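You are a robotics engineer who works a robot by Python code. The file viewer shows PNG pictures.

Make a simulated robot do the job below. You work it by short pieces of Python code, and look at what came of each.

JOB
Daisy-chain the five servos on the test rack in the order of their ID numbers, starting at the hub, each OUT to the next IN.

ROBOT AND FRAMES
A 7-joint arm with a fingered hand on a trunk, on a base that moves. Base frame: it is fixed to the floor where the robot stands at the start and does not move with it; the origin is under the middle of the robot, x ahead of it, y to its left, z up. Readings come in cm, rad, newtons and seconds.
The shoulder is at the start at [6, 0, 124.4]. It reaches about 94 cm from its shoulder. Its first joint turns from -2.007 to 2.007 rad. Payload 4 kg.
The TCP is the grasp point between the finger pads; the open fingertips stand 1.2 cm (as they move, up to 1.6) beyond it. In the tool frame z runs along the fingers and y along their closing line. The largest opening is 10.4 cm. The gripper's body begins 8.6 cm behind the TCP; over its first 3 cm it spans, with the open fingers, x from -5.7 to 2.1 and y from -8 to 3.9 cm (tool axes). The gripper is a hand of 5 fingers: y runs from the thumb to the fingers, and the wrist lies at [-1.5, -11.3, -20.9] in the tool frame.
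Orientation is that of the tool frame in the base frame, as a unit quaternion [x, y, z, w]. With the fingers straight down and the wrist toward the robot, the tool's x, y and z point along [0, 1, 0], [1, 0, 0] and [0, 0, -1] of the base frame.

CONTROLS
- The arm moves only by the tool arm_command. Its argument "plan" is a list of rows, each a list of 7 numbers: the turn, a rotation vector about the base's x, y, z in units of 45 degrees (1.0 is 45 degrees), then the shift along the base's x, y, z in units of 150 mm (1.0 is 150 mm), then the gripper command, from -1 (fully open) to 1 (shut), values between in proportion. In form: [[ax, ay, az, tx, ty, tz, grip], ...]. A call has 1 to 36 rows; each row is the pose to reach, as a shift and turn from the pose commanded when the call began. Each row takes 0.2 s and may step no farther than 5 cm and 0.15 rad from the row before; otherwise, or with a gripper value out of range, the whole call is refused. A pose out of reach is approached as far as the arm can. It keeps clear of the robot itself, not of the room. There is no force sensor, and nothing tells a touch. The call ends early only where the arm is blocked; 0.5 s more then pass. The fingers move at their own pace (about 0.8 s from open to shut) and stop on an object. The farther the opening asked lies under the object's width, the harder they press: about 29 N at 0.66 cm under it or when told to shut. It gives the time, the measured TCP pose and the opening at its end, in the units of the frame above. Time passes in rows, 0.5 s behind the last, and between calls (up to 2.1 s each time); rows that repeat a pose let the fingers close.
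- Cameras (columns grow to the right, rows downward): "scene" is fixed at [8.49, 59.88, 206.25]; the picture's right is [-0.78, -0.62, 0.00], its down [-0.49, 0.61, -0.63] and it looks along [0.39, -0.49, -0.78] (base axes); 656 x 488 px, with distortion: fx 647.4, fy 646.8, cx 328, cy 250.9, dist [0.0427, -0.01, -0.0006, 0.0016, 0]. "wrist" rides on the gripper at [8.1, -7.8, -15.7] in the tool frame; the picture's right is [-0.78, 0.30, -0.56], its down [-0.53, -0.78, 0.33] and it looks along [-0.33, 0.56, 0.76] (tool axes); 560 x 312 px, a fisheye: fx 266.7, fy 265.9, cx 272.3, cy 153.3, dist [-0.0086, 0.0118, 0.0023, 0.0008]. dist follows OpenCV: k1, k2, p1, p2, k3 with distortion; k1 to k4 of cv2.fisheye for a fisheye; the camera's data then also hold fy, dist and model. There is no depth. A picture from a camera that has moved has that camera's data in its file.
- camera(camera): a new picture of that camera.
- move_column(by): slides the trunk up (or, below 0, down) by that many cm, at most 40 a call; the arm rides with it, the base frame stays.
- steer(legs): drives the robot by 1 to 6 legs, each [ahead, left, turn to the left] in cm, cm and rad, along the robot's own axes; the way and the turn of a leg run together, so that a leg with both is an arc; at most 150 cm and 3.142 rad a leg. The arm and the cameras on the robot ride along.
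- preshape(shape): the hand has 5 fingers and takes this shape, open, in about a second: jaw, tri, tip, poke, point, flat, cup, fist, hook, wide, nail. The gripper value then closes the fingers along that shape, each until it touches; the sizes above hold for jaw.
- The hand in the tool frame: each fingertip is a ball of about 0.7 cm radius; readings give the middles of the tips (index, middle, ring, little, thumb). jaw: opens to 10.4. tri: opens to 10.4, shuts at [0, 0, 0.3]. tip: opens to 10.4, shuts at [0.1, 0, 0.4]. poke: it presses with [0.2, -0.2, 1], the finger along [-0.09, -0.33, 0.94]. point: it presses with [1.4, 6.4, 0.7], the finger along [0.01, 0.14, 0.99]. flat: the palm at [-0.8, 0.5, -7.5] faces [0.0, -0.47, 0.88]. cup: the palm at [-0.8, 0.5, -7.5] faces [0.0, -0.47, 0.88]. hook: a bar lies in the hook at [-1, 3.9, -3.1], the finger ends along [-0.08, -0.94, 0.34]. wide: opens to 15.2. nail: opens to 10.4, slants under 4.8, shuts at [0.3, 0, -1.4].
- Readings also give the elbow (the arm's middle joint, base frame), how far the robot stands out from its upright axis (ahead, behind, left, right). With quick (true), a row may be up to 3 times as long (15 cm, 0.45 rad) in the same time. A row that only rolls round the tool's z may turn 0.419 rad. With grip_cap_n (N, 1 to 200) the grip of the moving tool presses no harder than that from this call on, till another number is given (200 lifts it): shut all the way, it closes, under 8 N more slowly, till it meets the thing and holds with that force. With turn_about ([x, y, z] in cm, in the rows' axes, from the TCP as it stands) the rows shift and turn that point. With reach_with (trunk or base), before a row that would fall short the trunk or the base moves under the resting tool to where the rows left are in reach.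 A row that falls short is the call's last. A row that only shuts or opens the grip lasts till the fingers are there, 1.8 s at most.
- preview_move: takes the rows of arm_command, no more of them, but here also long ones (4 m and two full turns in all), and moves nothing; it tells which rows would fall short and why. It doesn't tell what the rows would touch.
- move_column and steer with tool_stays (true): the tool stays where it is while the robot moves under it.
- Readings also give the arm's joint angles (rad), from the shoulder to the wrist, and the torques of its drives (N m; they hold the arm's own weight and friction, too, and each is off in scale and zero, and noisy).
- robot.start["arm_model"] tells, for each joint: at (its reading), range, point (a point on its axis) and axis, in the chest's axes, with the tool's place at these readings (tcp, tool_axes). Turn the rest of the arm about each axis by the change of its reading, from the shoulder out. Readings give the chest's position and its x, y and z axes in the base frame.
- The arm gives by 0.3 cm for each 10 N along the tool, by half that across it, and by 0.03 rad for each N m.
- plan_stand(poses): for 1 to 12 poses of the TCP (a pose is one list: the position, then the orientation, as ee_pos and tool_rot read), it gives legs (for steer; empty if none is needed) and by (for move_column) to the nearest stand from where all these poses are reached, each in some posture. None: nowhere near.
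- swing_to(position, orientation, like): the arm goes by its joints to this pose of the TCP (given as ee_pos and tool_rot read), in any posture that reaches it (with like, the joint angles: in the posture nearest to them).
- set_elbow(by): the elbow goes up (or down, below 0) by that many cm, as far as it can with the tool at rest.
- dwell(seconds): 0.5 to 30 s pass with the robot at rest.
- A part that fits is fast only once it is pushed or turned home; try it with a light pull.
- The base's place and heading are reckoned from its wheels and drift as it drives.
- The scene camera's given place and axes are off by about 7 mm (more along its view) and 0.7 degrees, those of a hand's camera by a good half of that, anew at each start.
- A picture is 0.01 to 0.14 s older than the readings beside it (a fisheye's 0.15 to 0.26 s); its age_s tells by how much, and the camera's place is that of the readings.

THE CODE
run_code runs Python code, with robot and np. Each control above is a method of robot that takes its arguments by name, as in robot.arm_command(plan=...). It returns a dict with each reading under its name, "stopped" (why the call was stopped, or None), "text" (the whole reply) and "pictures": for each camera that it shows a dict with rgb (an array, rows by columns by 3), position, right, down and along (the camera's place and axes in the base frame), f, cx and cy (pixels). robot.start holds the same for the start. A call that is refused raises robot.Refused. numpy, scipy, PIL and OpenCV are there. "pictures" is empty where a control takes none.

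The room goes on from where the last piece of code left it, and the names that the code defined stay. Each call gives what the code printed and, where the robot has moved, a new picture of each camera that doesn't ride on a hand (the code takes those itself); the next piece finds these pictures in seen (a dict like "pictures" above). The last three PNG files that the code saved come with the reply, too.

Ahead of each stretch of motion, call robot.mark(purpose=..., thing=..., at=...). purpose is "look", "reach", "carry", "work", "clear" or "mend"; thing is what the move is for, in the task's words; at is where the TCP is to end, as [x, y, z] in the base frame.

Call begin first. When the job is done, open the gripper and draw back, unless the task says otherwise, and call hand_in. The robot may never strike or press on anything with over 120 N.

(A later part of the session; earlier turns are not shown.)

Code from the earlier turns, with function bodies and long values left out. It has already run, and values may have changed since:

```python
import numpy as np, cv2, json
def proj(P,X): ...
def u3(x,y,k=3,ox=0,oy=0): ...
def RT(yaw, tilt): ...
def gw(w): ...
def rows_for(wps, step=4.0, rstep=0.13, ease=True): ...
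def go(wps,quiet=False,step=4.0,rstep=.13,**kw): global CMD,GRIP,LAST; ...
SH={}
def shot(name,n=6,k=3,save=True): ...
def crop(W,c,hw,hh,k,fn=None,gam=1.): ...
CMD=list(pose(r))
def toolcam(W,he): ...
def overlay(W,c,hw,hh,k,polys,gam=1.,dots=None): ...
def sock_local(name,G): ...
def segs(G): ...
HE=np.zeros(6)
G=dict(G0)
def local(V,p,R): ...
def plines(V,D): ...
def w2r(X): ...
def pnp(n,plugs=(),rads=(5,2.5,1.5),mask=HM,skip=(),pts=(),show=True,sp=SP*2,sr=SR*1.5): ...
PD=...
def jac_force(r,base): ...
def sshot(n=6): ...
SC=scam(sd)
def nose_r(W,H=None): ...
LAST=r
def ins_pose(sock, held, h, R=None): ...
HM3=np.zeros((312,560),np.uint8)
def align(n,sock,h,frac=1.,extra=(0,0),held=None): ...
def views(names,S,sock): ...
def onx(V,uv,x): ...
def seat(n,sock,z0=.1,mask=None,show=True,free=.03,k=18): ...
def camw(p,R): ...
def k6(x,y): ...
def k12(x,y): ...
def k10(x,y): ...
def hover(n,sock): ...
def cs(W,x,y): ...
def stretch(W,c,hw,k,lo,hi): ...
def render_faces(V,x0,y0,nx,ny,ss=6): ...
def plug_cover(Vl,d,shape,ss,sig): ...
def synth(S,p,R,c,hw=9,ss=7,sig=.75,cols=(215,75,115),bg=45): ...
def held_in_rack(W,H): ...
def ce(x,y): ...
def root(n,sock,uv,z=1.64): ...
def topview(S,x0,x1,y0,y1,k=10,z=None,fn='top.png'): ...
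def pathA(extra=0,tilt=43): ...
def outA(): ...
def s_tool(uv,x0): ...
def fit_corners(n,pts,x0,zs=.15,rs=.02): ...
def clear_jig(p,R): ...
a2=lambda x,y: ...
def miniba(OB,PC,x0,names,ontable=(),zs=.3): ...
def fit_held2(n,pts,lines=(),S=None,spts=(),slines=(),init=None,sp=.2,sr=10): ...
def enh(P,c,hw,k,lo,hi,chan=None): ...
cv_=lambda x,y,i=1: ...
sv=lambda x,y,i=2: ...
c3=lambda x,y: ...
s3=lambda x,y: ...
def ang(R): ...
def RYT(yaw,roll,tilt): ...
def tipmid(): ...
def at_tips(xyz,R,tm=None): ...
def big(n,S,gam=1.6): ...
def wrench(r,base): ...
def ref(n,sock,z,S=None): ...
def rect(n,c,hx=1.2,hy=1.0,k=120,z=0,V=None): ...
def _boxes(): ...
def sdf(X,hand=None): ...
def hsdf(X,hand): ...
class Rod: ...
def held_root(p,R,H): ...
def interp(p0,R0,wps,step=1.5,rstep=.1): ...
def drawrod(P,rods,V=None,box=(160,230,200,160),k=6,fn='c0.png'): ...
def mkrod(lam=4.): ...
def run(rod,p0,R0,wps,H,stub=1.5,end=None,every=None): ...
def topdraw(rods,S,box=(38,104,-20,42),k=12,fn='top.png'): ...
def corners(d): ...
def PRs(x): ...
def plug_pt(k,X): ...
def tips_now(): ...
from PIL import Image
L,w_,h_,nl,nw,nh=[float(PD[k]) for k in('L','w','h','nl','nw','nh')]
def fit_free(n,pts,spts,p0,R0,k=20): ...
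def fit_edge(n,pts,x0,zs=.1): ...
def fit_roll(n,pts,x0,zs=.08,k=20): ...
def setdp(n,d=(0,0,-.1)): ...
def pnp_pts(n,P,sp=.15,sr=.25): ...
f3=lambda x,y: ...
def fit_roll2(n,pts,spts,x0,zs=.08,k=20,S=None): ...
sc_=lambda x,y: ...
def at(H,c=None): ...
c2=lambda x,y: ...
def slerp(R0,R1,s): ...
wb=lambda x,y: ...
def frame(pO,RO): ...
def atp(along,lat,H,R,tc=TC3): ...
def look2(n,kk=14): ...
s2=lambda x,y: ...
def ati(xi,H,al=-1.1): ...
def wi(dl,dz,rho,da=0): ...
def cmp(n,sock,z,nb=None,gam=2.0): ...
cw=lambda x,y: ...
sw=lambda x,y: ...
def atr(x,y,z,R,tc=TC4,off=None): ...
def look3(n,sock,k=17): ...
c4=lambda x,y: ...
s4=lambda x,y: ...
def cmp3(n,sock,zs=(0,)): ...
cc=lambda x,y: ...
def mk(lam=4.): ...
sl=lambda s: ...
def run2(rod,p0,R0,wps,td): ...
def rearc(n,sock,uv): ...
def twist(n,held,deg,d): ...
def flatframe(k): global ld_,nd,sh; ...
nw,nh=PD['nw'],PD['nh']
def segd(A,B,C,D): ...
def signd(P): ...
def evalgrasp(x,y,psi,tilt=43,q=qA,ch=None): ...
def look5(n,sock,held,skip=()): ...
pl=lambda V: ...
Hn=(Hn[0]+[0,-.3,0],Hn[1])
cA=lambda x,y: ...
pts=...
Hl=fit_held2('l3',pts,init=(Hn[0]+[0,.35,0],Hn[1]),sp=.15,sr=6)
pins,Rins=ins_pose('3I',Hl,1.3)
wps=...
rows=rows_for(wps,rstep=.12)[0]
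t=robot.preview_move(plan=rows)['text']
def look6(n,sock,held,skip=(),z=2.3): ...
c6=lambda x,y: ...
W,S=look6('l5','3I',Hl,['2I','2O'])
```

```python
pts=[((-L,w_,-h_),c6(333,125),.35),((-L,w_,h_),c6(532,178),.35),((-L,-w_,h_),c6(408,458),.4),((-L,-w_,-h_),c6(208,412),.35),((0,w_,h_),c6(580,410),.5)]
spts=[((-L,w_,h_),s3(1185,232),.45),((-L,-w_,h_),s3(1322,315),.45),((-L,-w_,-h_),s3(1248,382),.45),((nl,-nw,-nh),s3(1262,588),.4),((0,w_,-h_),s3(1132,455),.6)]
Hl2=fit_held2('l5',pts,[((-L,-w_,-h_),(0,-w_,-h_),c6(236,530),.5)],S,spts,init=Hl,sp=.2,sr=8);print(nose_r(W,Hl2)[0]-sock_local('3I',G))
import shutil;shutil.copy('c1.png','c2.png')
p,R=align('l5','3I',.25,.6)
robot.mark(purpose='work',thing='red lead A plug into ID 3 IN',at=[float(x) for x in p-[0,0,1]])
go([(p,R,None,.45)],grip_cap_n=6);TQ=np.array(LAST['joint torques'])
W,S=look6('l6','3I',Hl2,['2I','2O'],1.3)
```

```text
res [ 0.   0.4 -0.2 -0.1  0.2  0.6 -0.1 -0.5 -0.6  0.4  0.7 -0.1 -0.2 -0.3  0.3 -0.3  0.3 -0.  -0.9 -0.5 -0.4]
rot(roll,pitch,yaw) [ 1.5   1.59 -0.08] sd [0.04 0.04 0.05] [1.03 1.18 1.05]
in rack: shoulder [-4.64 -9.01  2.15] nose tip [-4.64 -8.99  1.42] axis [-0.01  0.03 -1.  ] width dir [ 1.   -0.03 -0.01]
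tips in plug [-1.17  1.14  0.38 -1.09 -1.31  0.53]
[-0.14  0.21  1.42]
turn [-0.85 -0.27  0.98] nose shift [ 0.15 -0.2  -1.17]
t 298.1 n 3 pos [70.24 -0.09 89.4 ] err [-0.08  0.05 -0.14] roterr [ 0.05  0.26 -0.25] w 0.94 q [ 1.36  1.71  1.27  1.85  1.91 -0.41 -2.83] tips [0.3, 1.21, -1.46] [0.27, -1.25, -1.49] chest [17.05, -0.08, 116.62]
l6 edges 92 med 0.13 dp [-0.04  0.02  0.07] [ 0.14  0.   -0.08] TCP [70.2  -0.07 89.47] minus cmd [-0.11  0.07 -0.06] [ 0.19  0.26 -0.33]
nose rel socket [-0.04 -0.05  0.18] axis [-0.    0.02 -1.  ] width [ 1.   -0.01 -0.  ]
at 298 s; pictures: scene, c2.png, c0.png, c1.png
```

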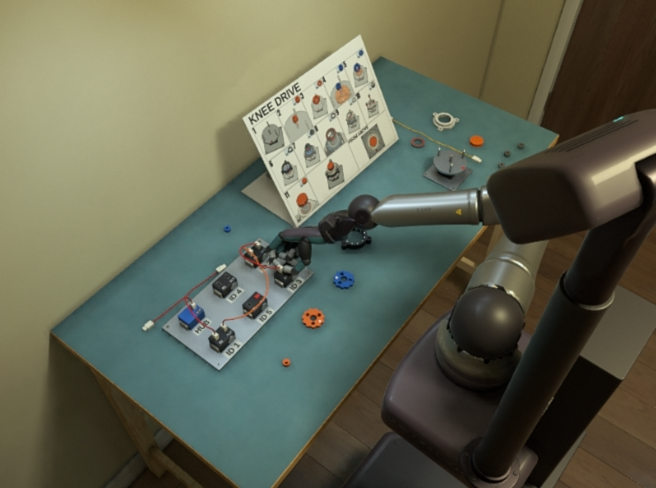

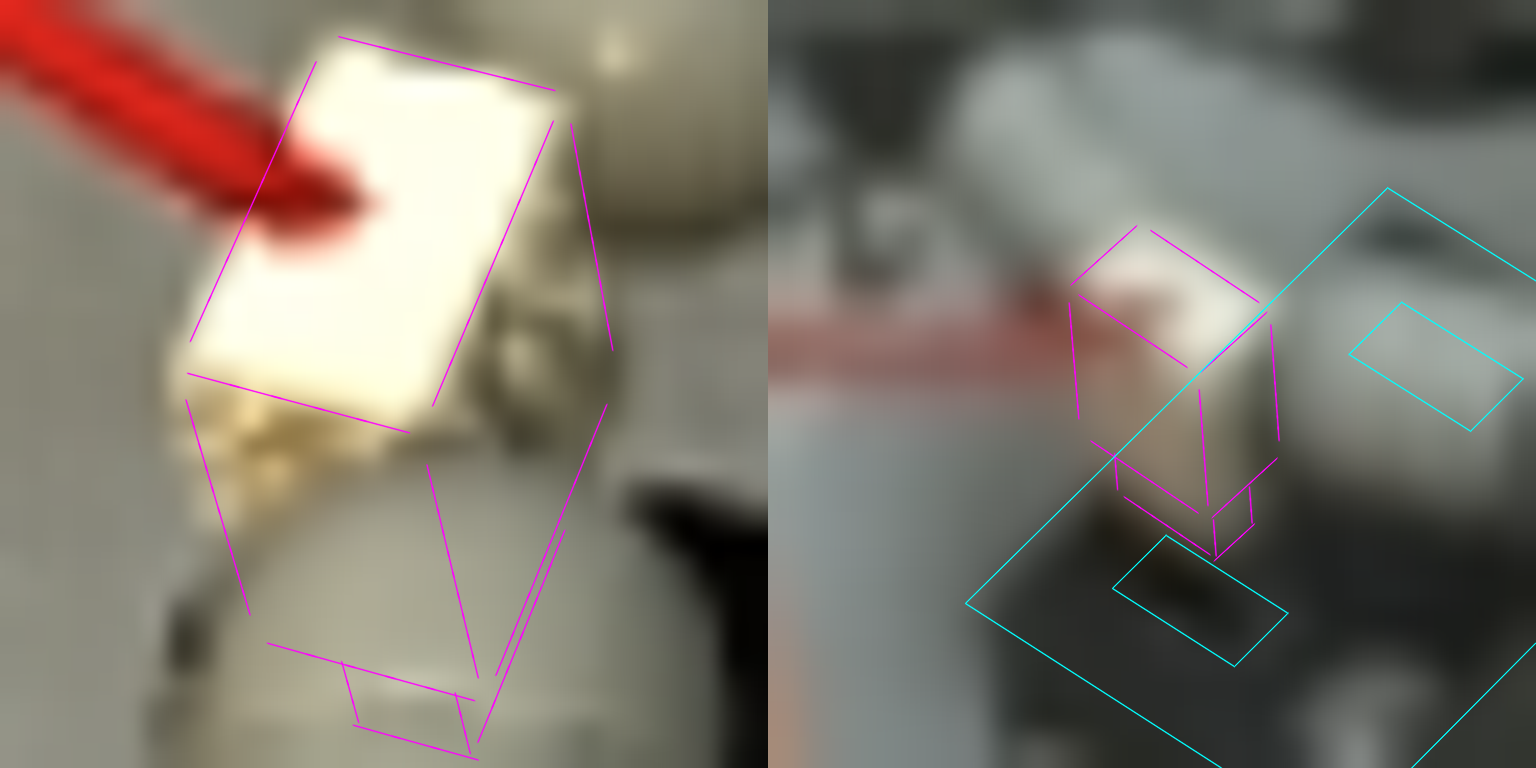

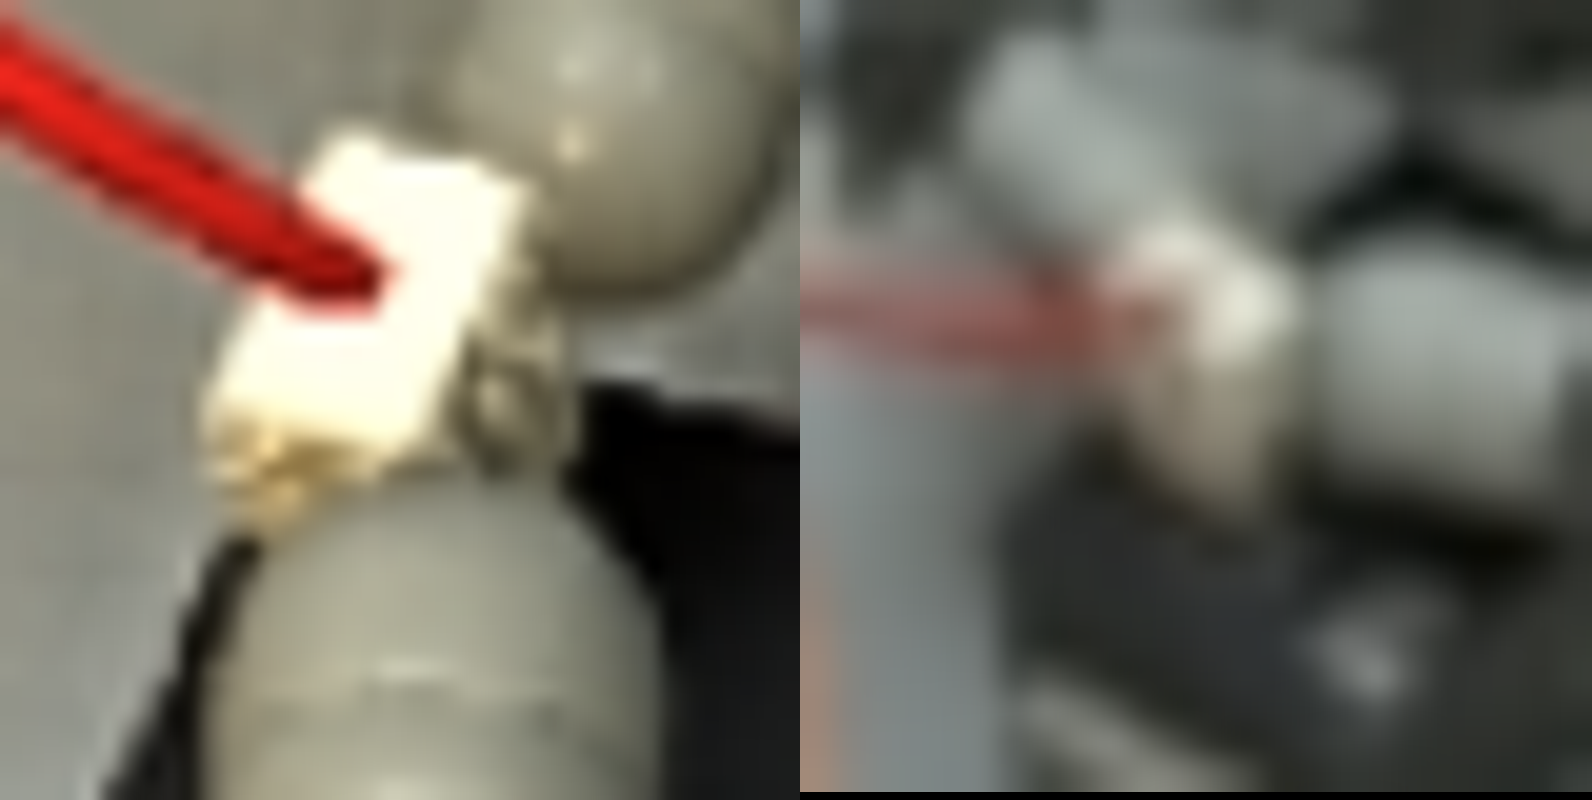

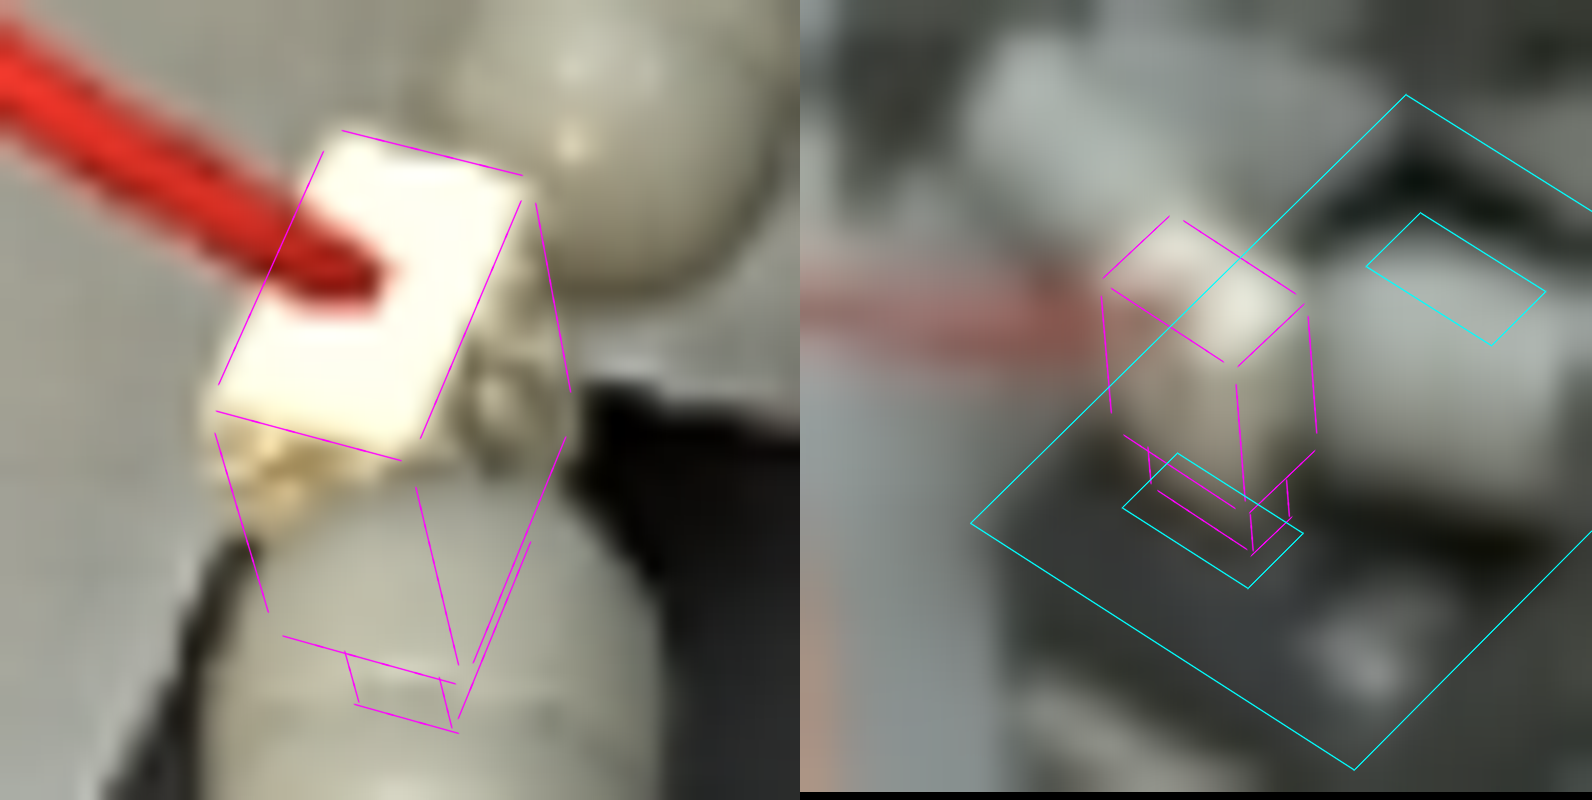

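```python
c=CMD[0].copy()
go([(c+[.04,.07,-.15],None,None),(c+[.03,.17,-.65],None,None,.17)],grip_cap_n=8);print('F',jac_force(LAST,TQ))
W,S=look6('l7','3I',Hl2,['2I','2O'],1.3);cmp('l7','3I',.55,gam=1.5)
```

```text
t 299.5 n 4 pos [70.3   0.03 88.93] err [-0.05  0.    0.04] roterr [ 0.24  0.08 -0.23] w 0.98 q [ 1.35  1.72  1.26  1.84  1.9  -0.41 -2.83] tips [0.41, 1.24, -1.36] [0.28, -1.07, -1.57] chest [17.02, -0.1, 116.63]
F [ 2.26 -0.14  1.28]
l7 edges 91 med 0.13 dp [-0.05  0.04 -0.01] [-0.01  0.07 -0.02] TCP [70.25  0.07 88.92] minus cmd [-0.09  0.05  0.03] [ 0.23  0.15 -0.25]
nose rel socket [ 0.02  0.09 -0.37] axis [ 0.    0.02 -1.  ] width [ 1.   -0.01  0.  ]
at 300 s; pictures: scene, c0.png, c1.png
```

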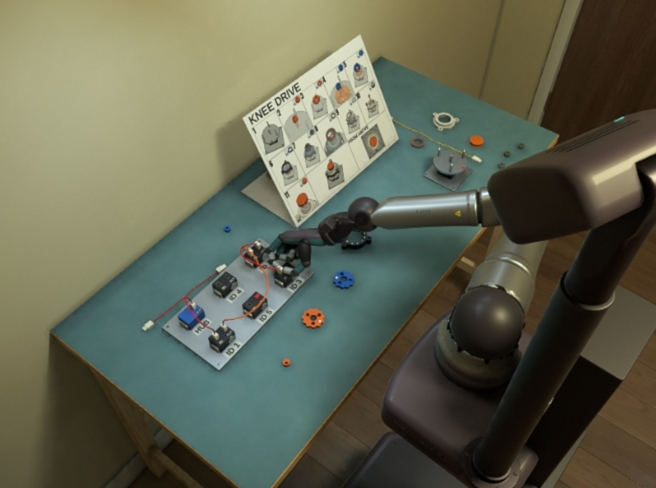

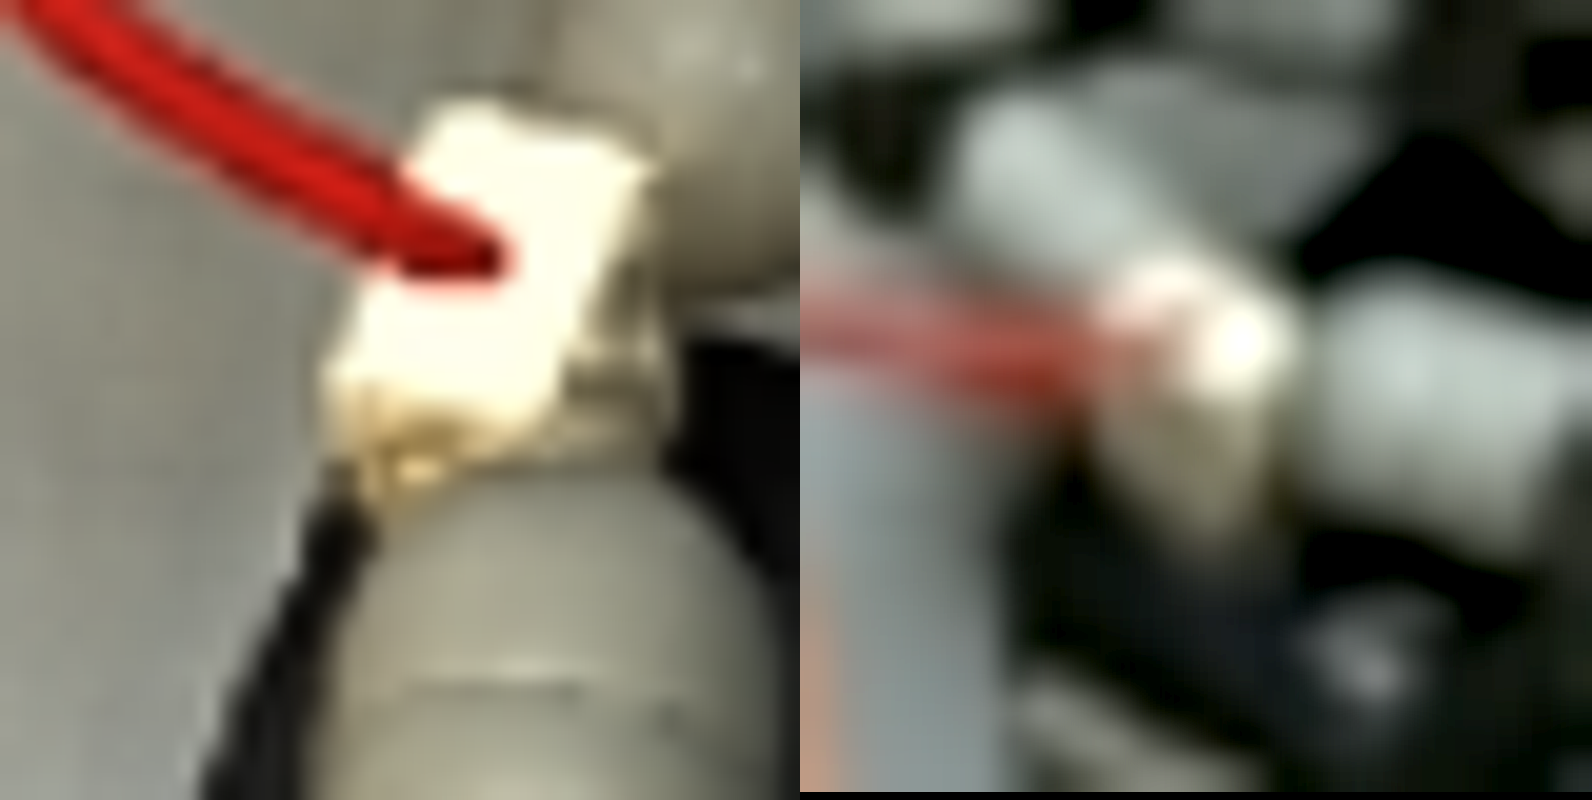

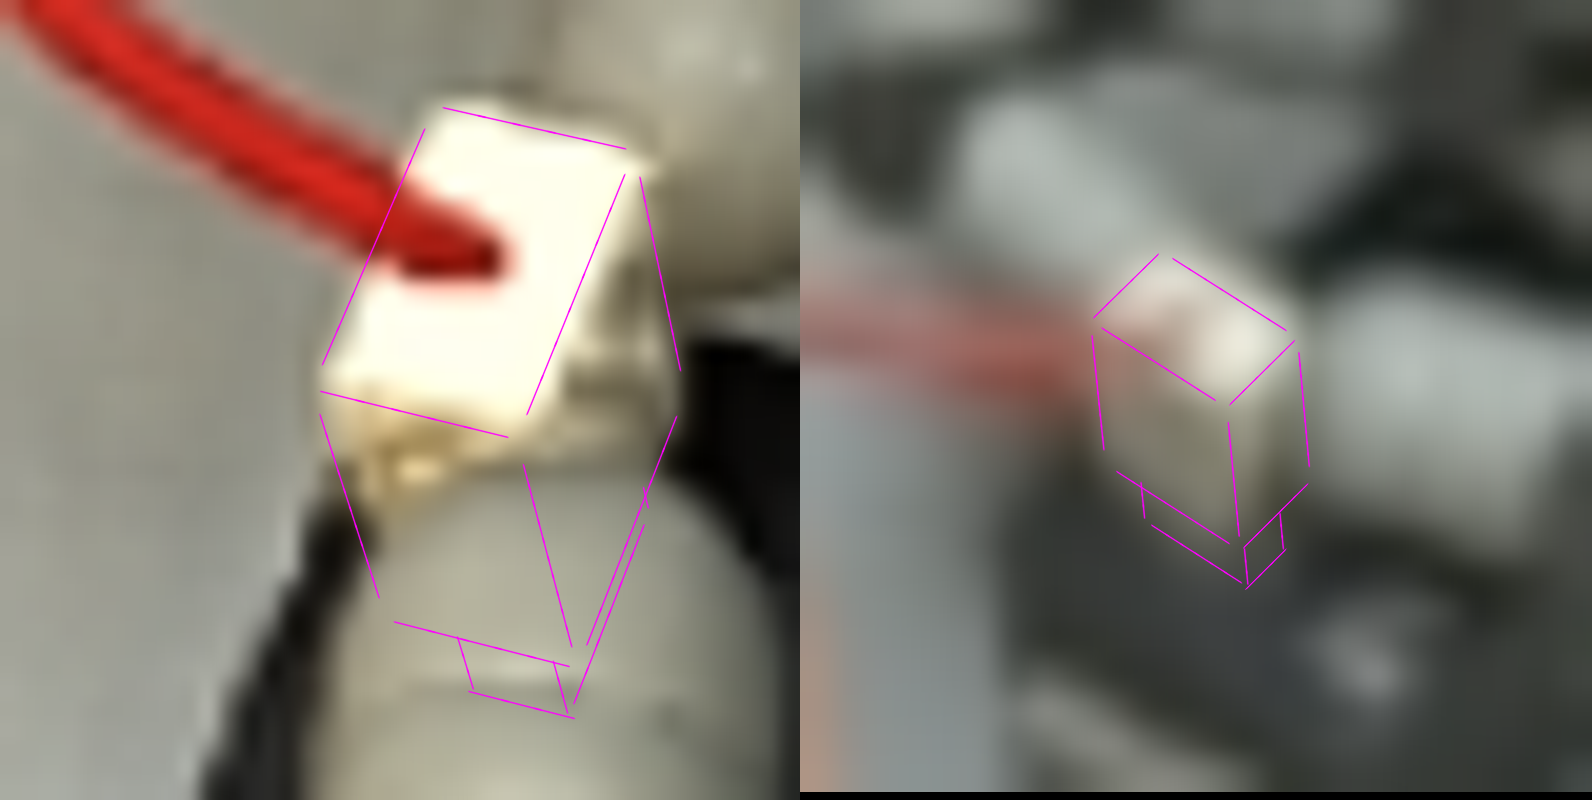

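```python
c=CMD[0].copy()
go([(c+[-.03,.12,-.6],None,None,.13),(c+[-.05,.2,-1.25],None,None,.14)],grip_cap_n=14);print('F',jac_force(LAST,TQ))
W,S=look6('l8','3I',Hl2,['2I','2O'],1.);cmp('l8','3I',0,gam=1.5)
```

```text
t 301.8 n 10 pos [70.26 -0.05 88.04] err [-0.04 -0.28  0.4 ] roterr [ 0.08 -0.35 -0.49] w 0.97 q [ 1.35  1.74  1.25  1.83  1.89 -0.39 -2.84] tips [0.51, 1.07, -1.41] [0.42, -1.12, -1.58] chest [17.08, -0.12, 116.68]
F [ 2.06 -1.37  7.5 ]
l8 edges 101 med 0.11 dp [-0.    0.16  0.17] [0.05 0.1  0.03] TCP [70.26  0.11 88.21] minus cmd [-0.04 -0.11  0.57] [ 0.13 -0.24 -0.46]
nose rel socket [ 0.02  0.13 -1.08] axis [ 0.01  0.01 -1.  ] width [ 1.   -0.02  0.01]
at 302 s; pictures: scene, c0.png, c1.png
```

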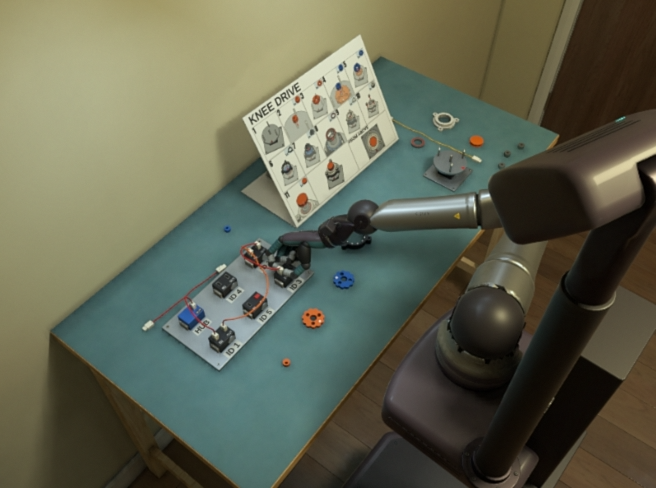

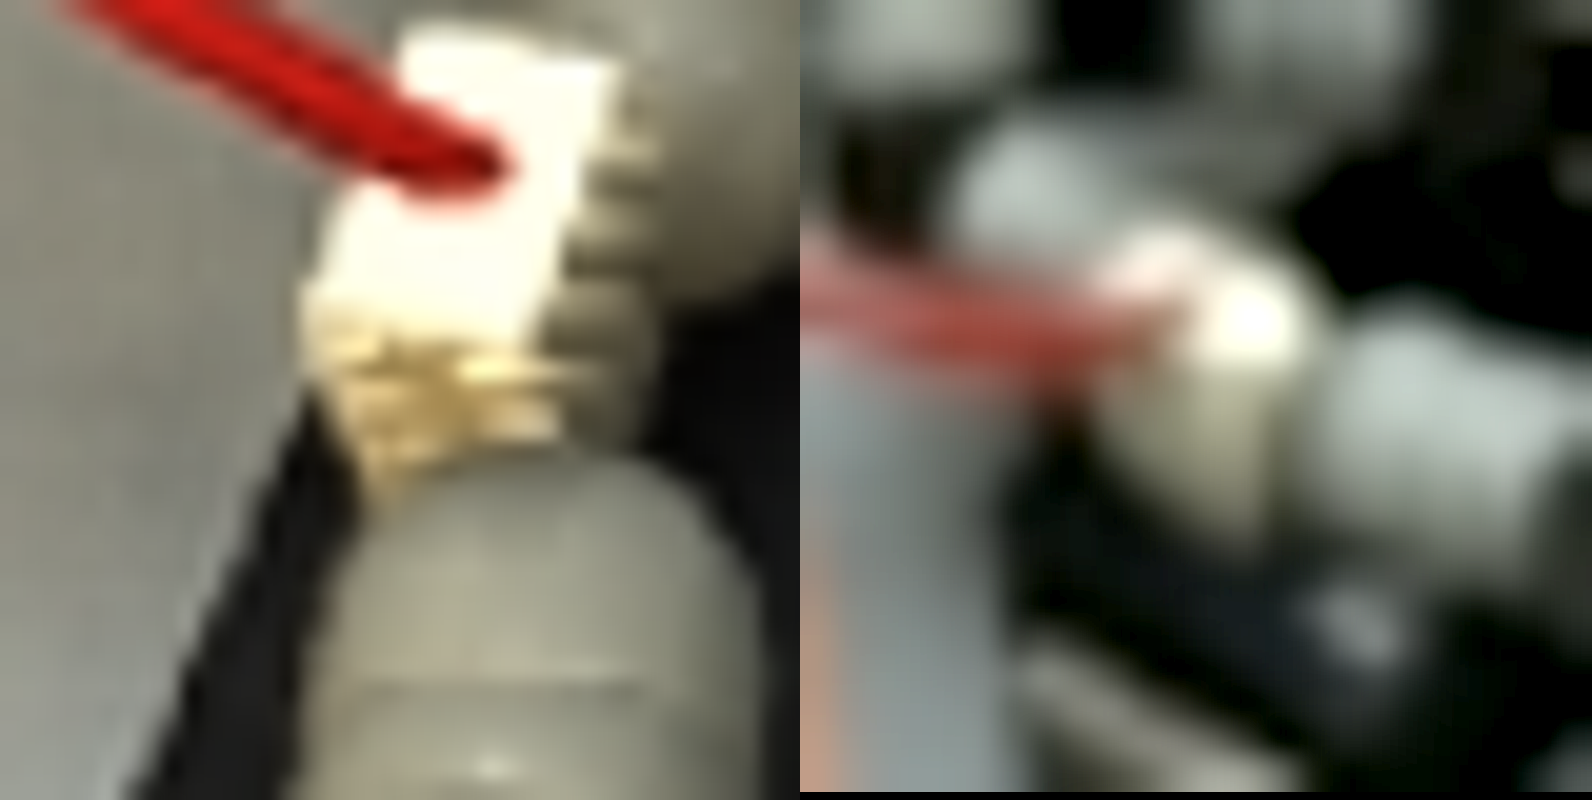

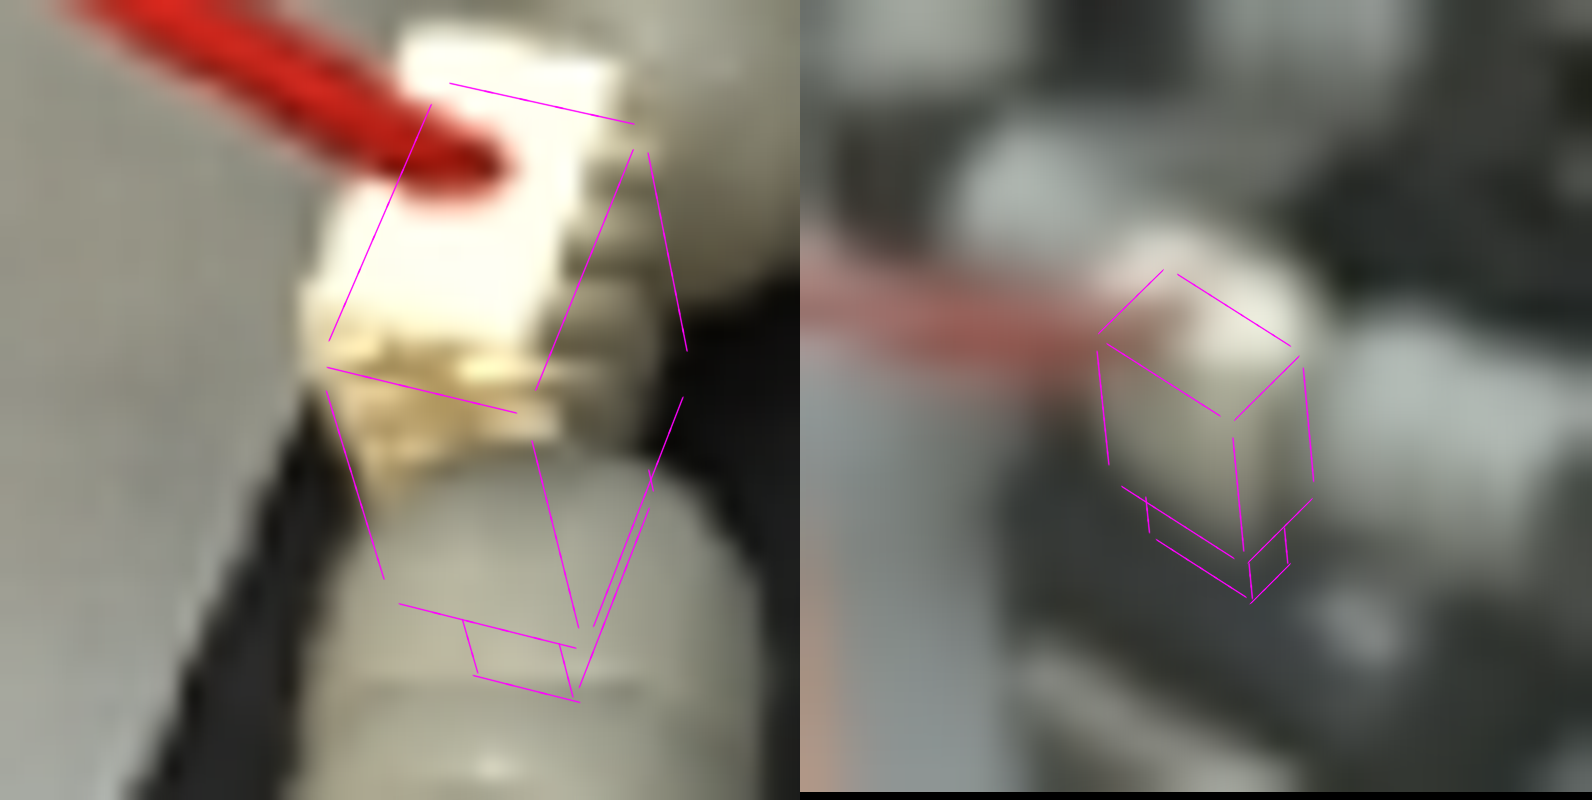

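```python
s0=sock_local('3I',G);print(w2r(W['vp']+W['tips'][[0,4]]@W['vR'].T)-s0)
R=RT(1.0,-40);TC4=np.array([.33,0.,-1.46]);p=atr(s0[0],s0[1],1.65,R,TC4,np.array([-.08,.06,-.08]))
robot.mark(purpose='mend',thing='red lead A plug into ID 3 IN',at=[float(x) for x in p])
go([(CMD[0]+[0,-.1,.6],None,None),(None,None,gw(1.9)),(p,R,None,.6)],grip_cap_n=7)
W,S=look3('l9','3I');cmp3('l9','3I',(.42,))
```

```text
[[ 1.   -0.11  0.92]
 [-1.19 -0.36  0.89]]
t 303.7 n 4 pos [70.31  0.4  88.94] err [-0.07  0.13 -0.16] roterr [0.02 0.15 0.  ] w 1.95 q [ 1.26  1.52  1.14  1.89  1.77 -0.25 -2.53] tips [0.31, 1.76, -1.33] [0.27, -1.72, -1.62] chest [17.03, -0.12, 116.84]
l9 edges 123 med 0.12 dp [0.01 0.02 0.05] [ 0.01 -0.03  0.03] TCP [70.32  0.42 88.99] minus cmd [-0.06  0.14 -0.11] [0.03 0.12 0.03]
tips rel socket [ 1.79  0.11  1.5  -1.7  -0.03  1.71] centre [0.03 0.08 1.62]
at 304 s; pictures: scene, c0.png, c1.png
```

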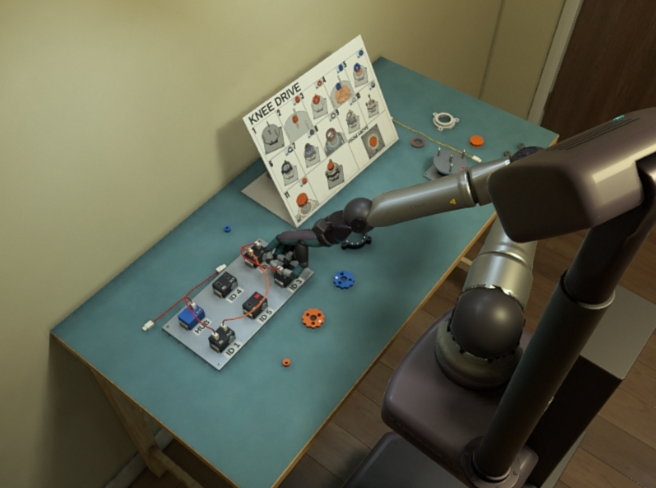

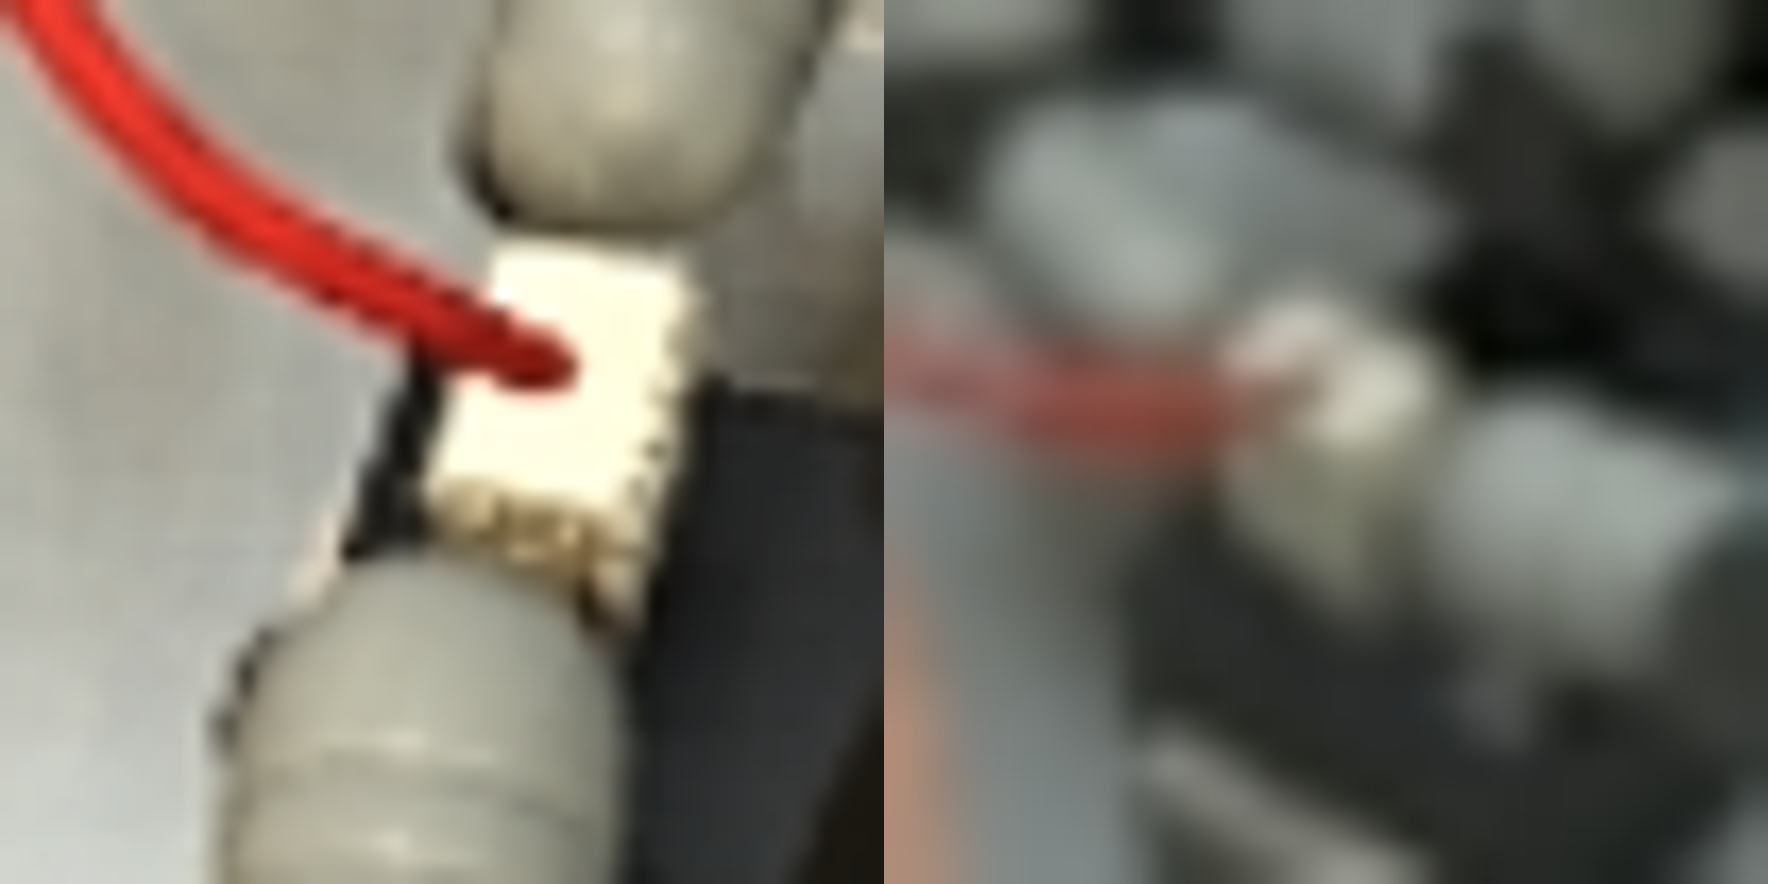

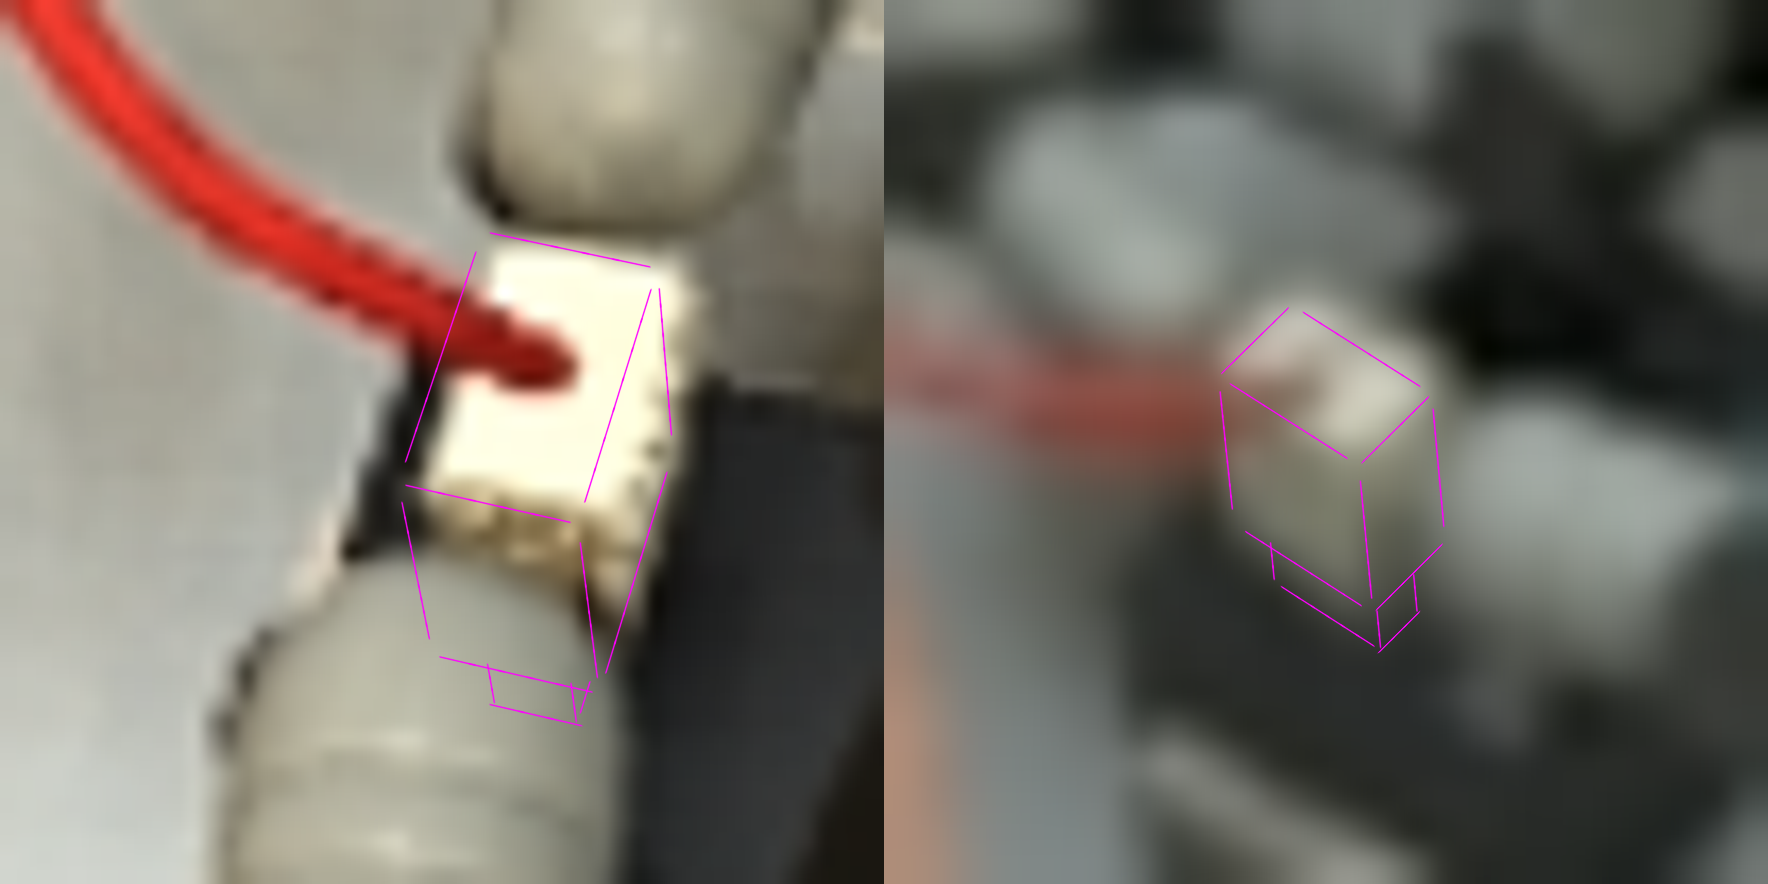

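```python
c=CMD[0]+[0,-.08,0]
go([(c,None,None),(None,None,1.)],grip_cap_n=9,quiet=True);TQ=np.array(LAST['joint torques']);print(LAST['gripper_width'])
robot.mark(purpose='work',thing='red lead A plug into ID 3 IN',at=[float(x) for x in c-[0,0,.5]])
go([(c+[0,.12,-.45],None,None,.15),(c+[0,.22,-1.15],None,None,.15)],grip_cap_n=16);print('F',jac_force(LAST,TQ))
W,S=look3('l10','3I');cmp3('l10','3I',(0,))
```

```text
0.76
t 307.4 n 9 pos [70.32  0.19 88.39] err [-0.06 -0.22  0.44] roterr [ 0.02 -0.15 -0.11] w 0.83 q [ 1.26  1.53  1.13  1.88  1.75 -0.23 -2.52] tips [0.35, 1.02, -1.41] [0.44, -1.19, -1.59] chest [17.11, -0.12, 116.81]
F [-4.6  -3.31 11.42]
l10 edges 121 med 0.16 dp [0.01 0.23 0.01] [0.02 0.04 0.06] TCP [70.33  0.42 88.4 ] minus cmd [-0.05  0.    0.45] [ 0.04 -0.12 -0.05]
tips rel socket [ 1.05  0.1   1.   -1.16  0.11  1.2 ] centre [0.03 0.08 1.03]
at 307 s; pictures: scene, c0.png, c1.png
```

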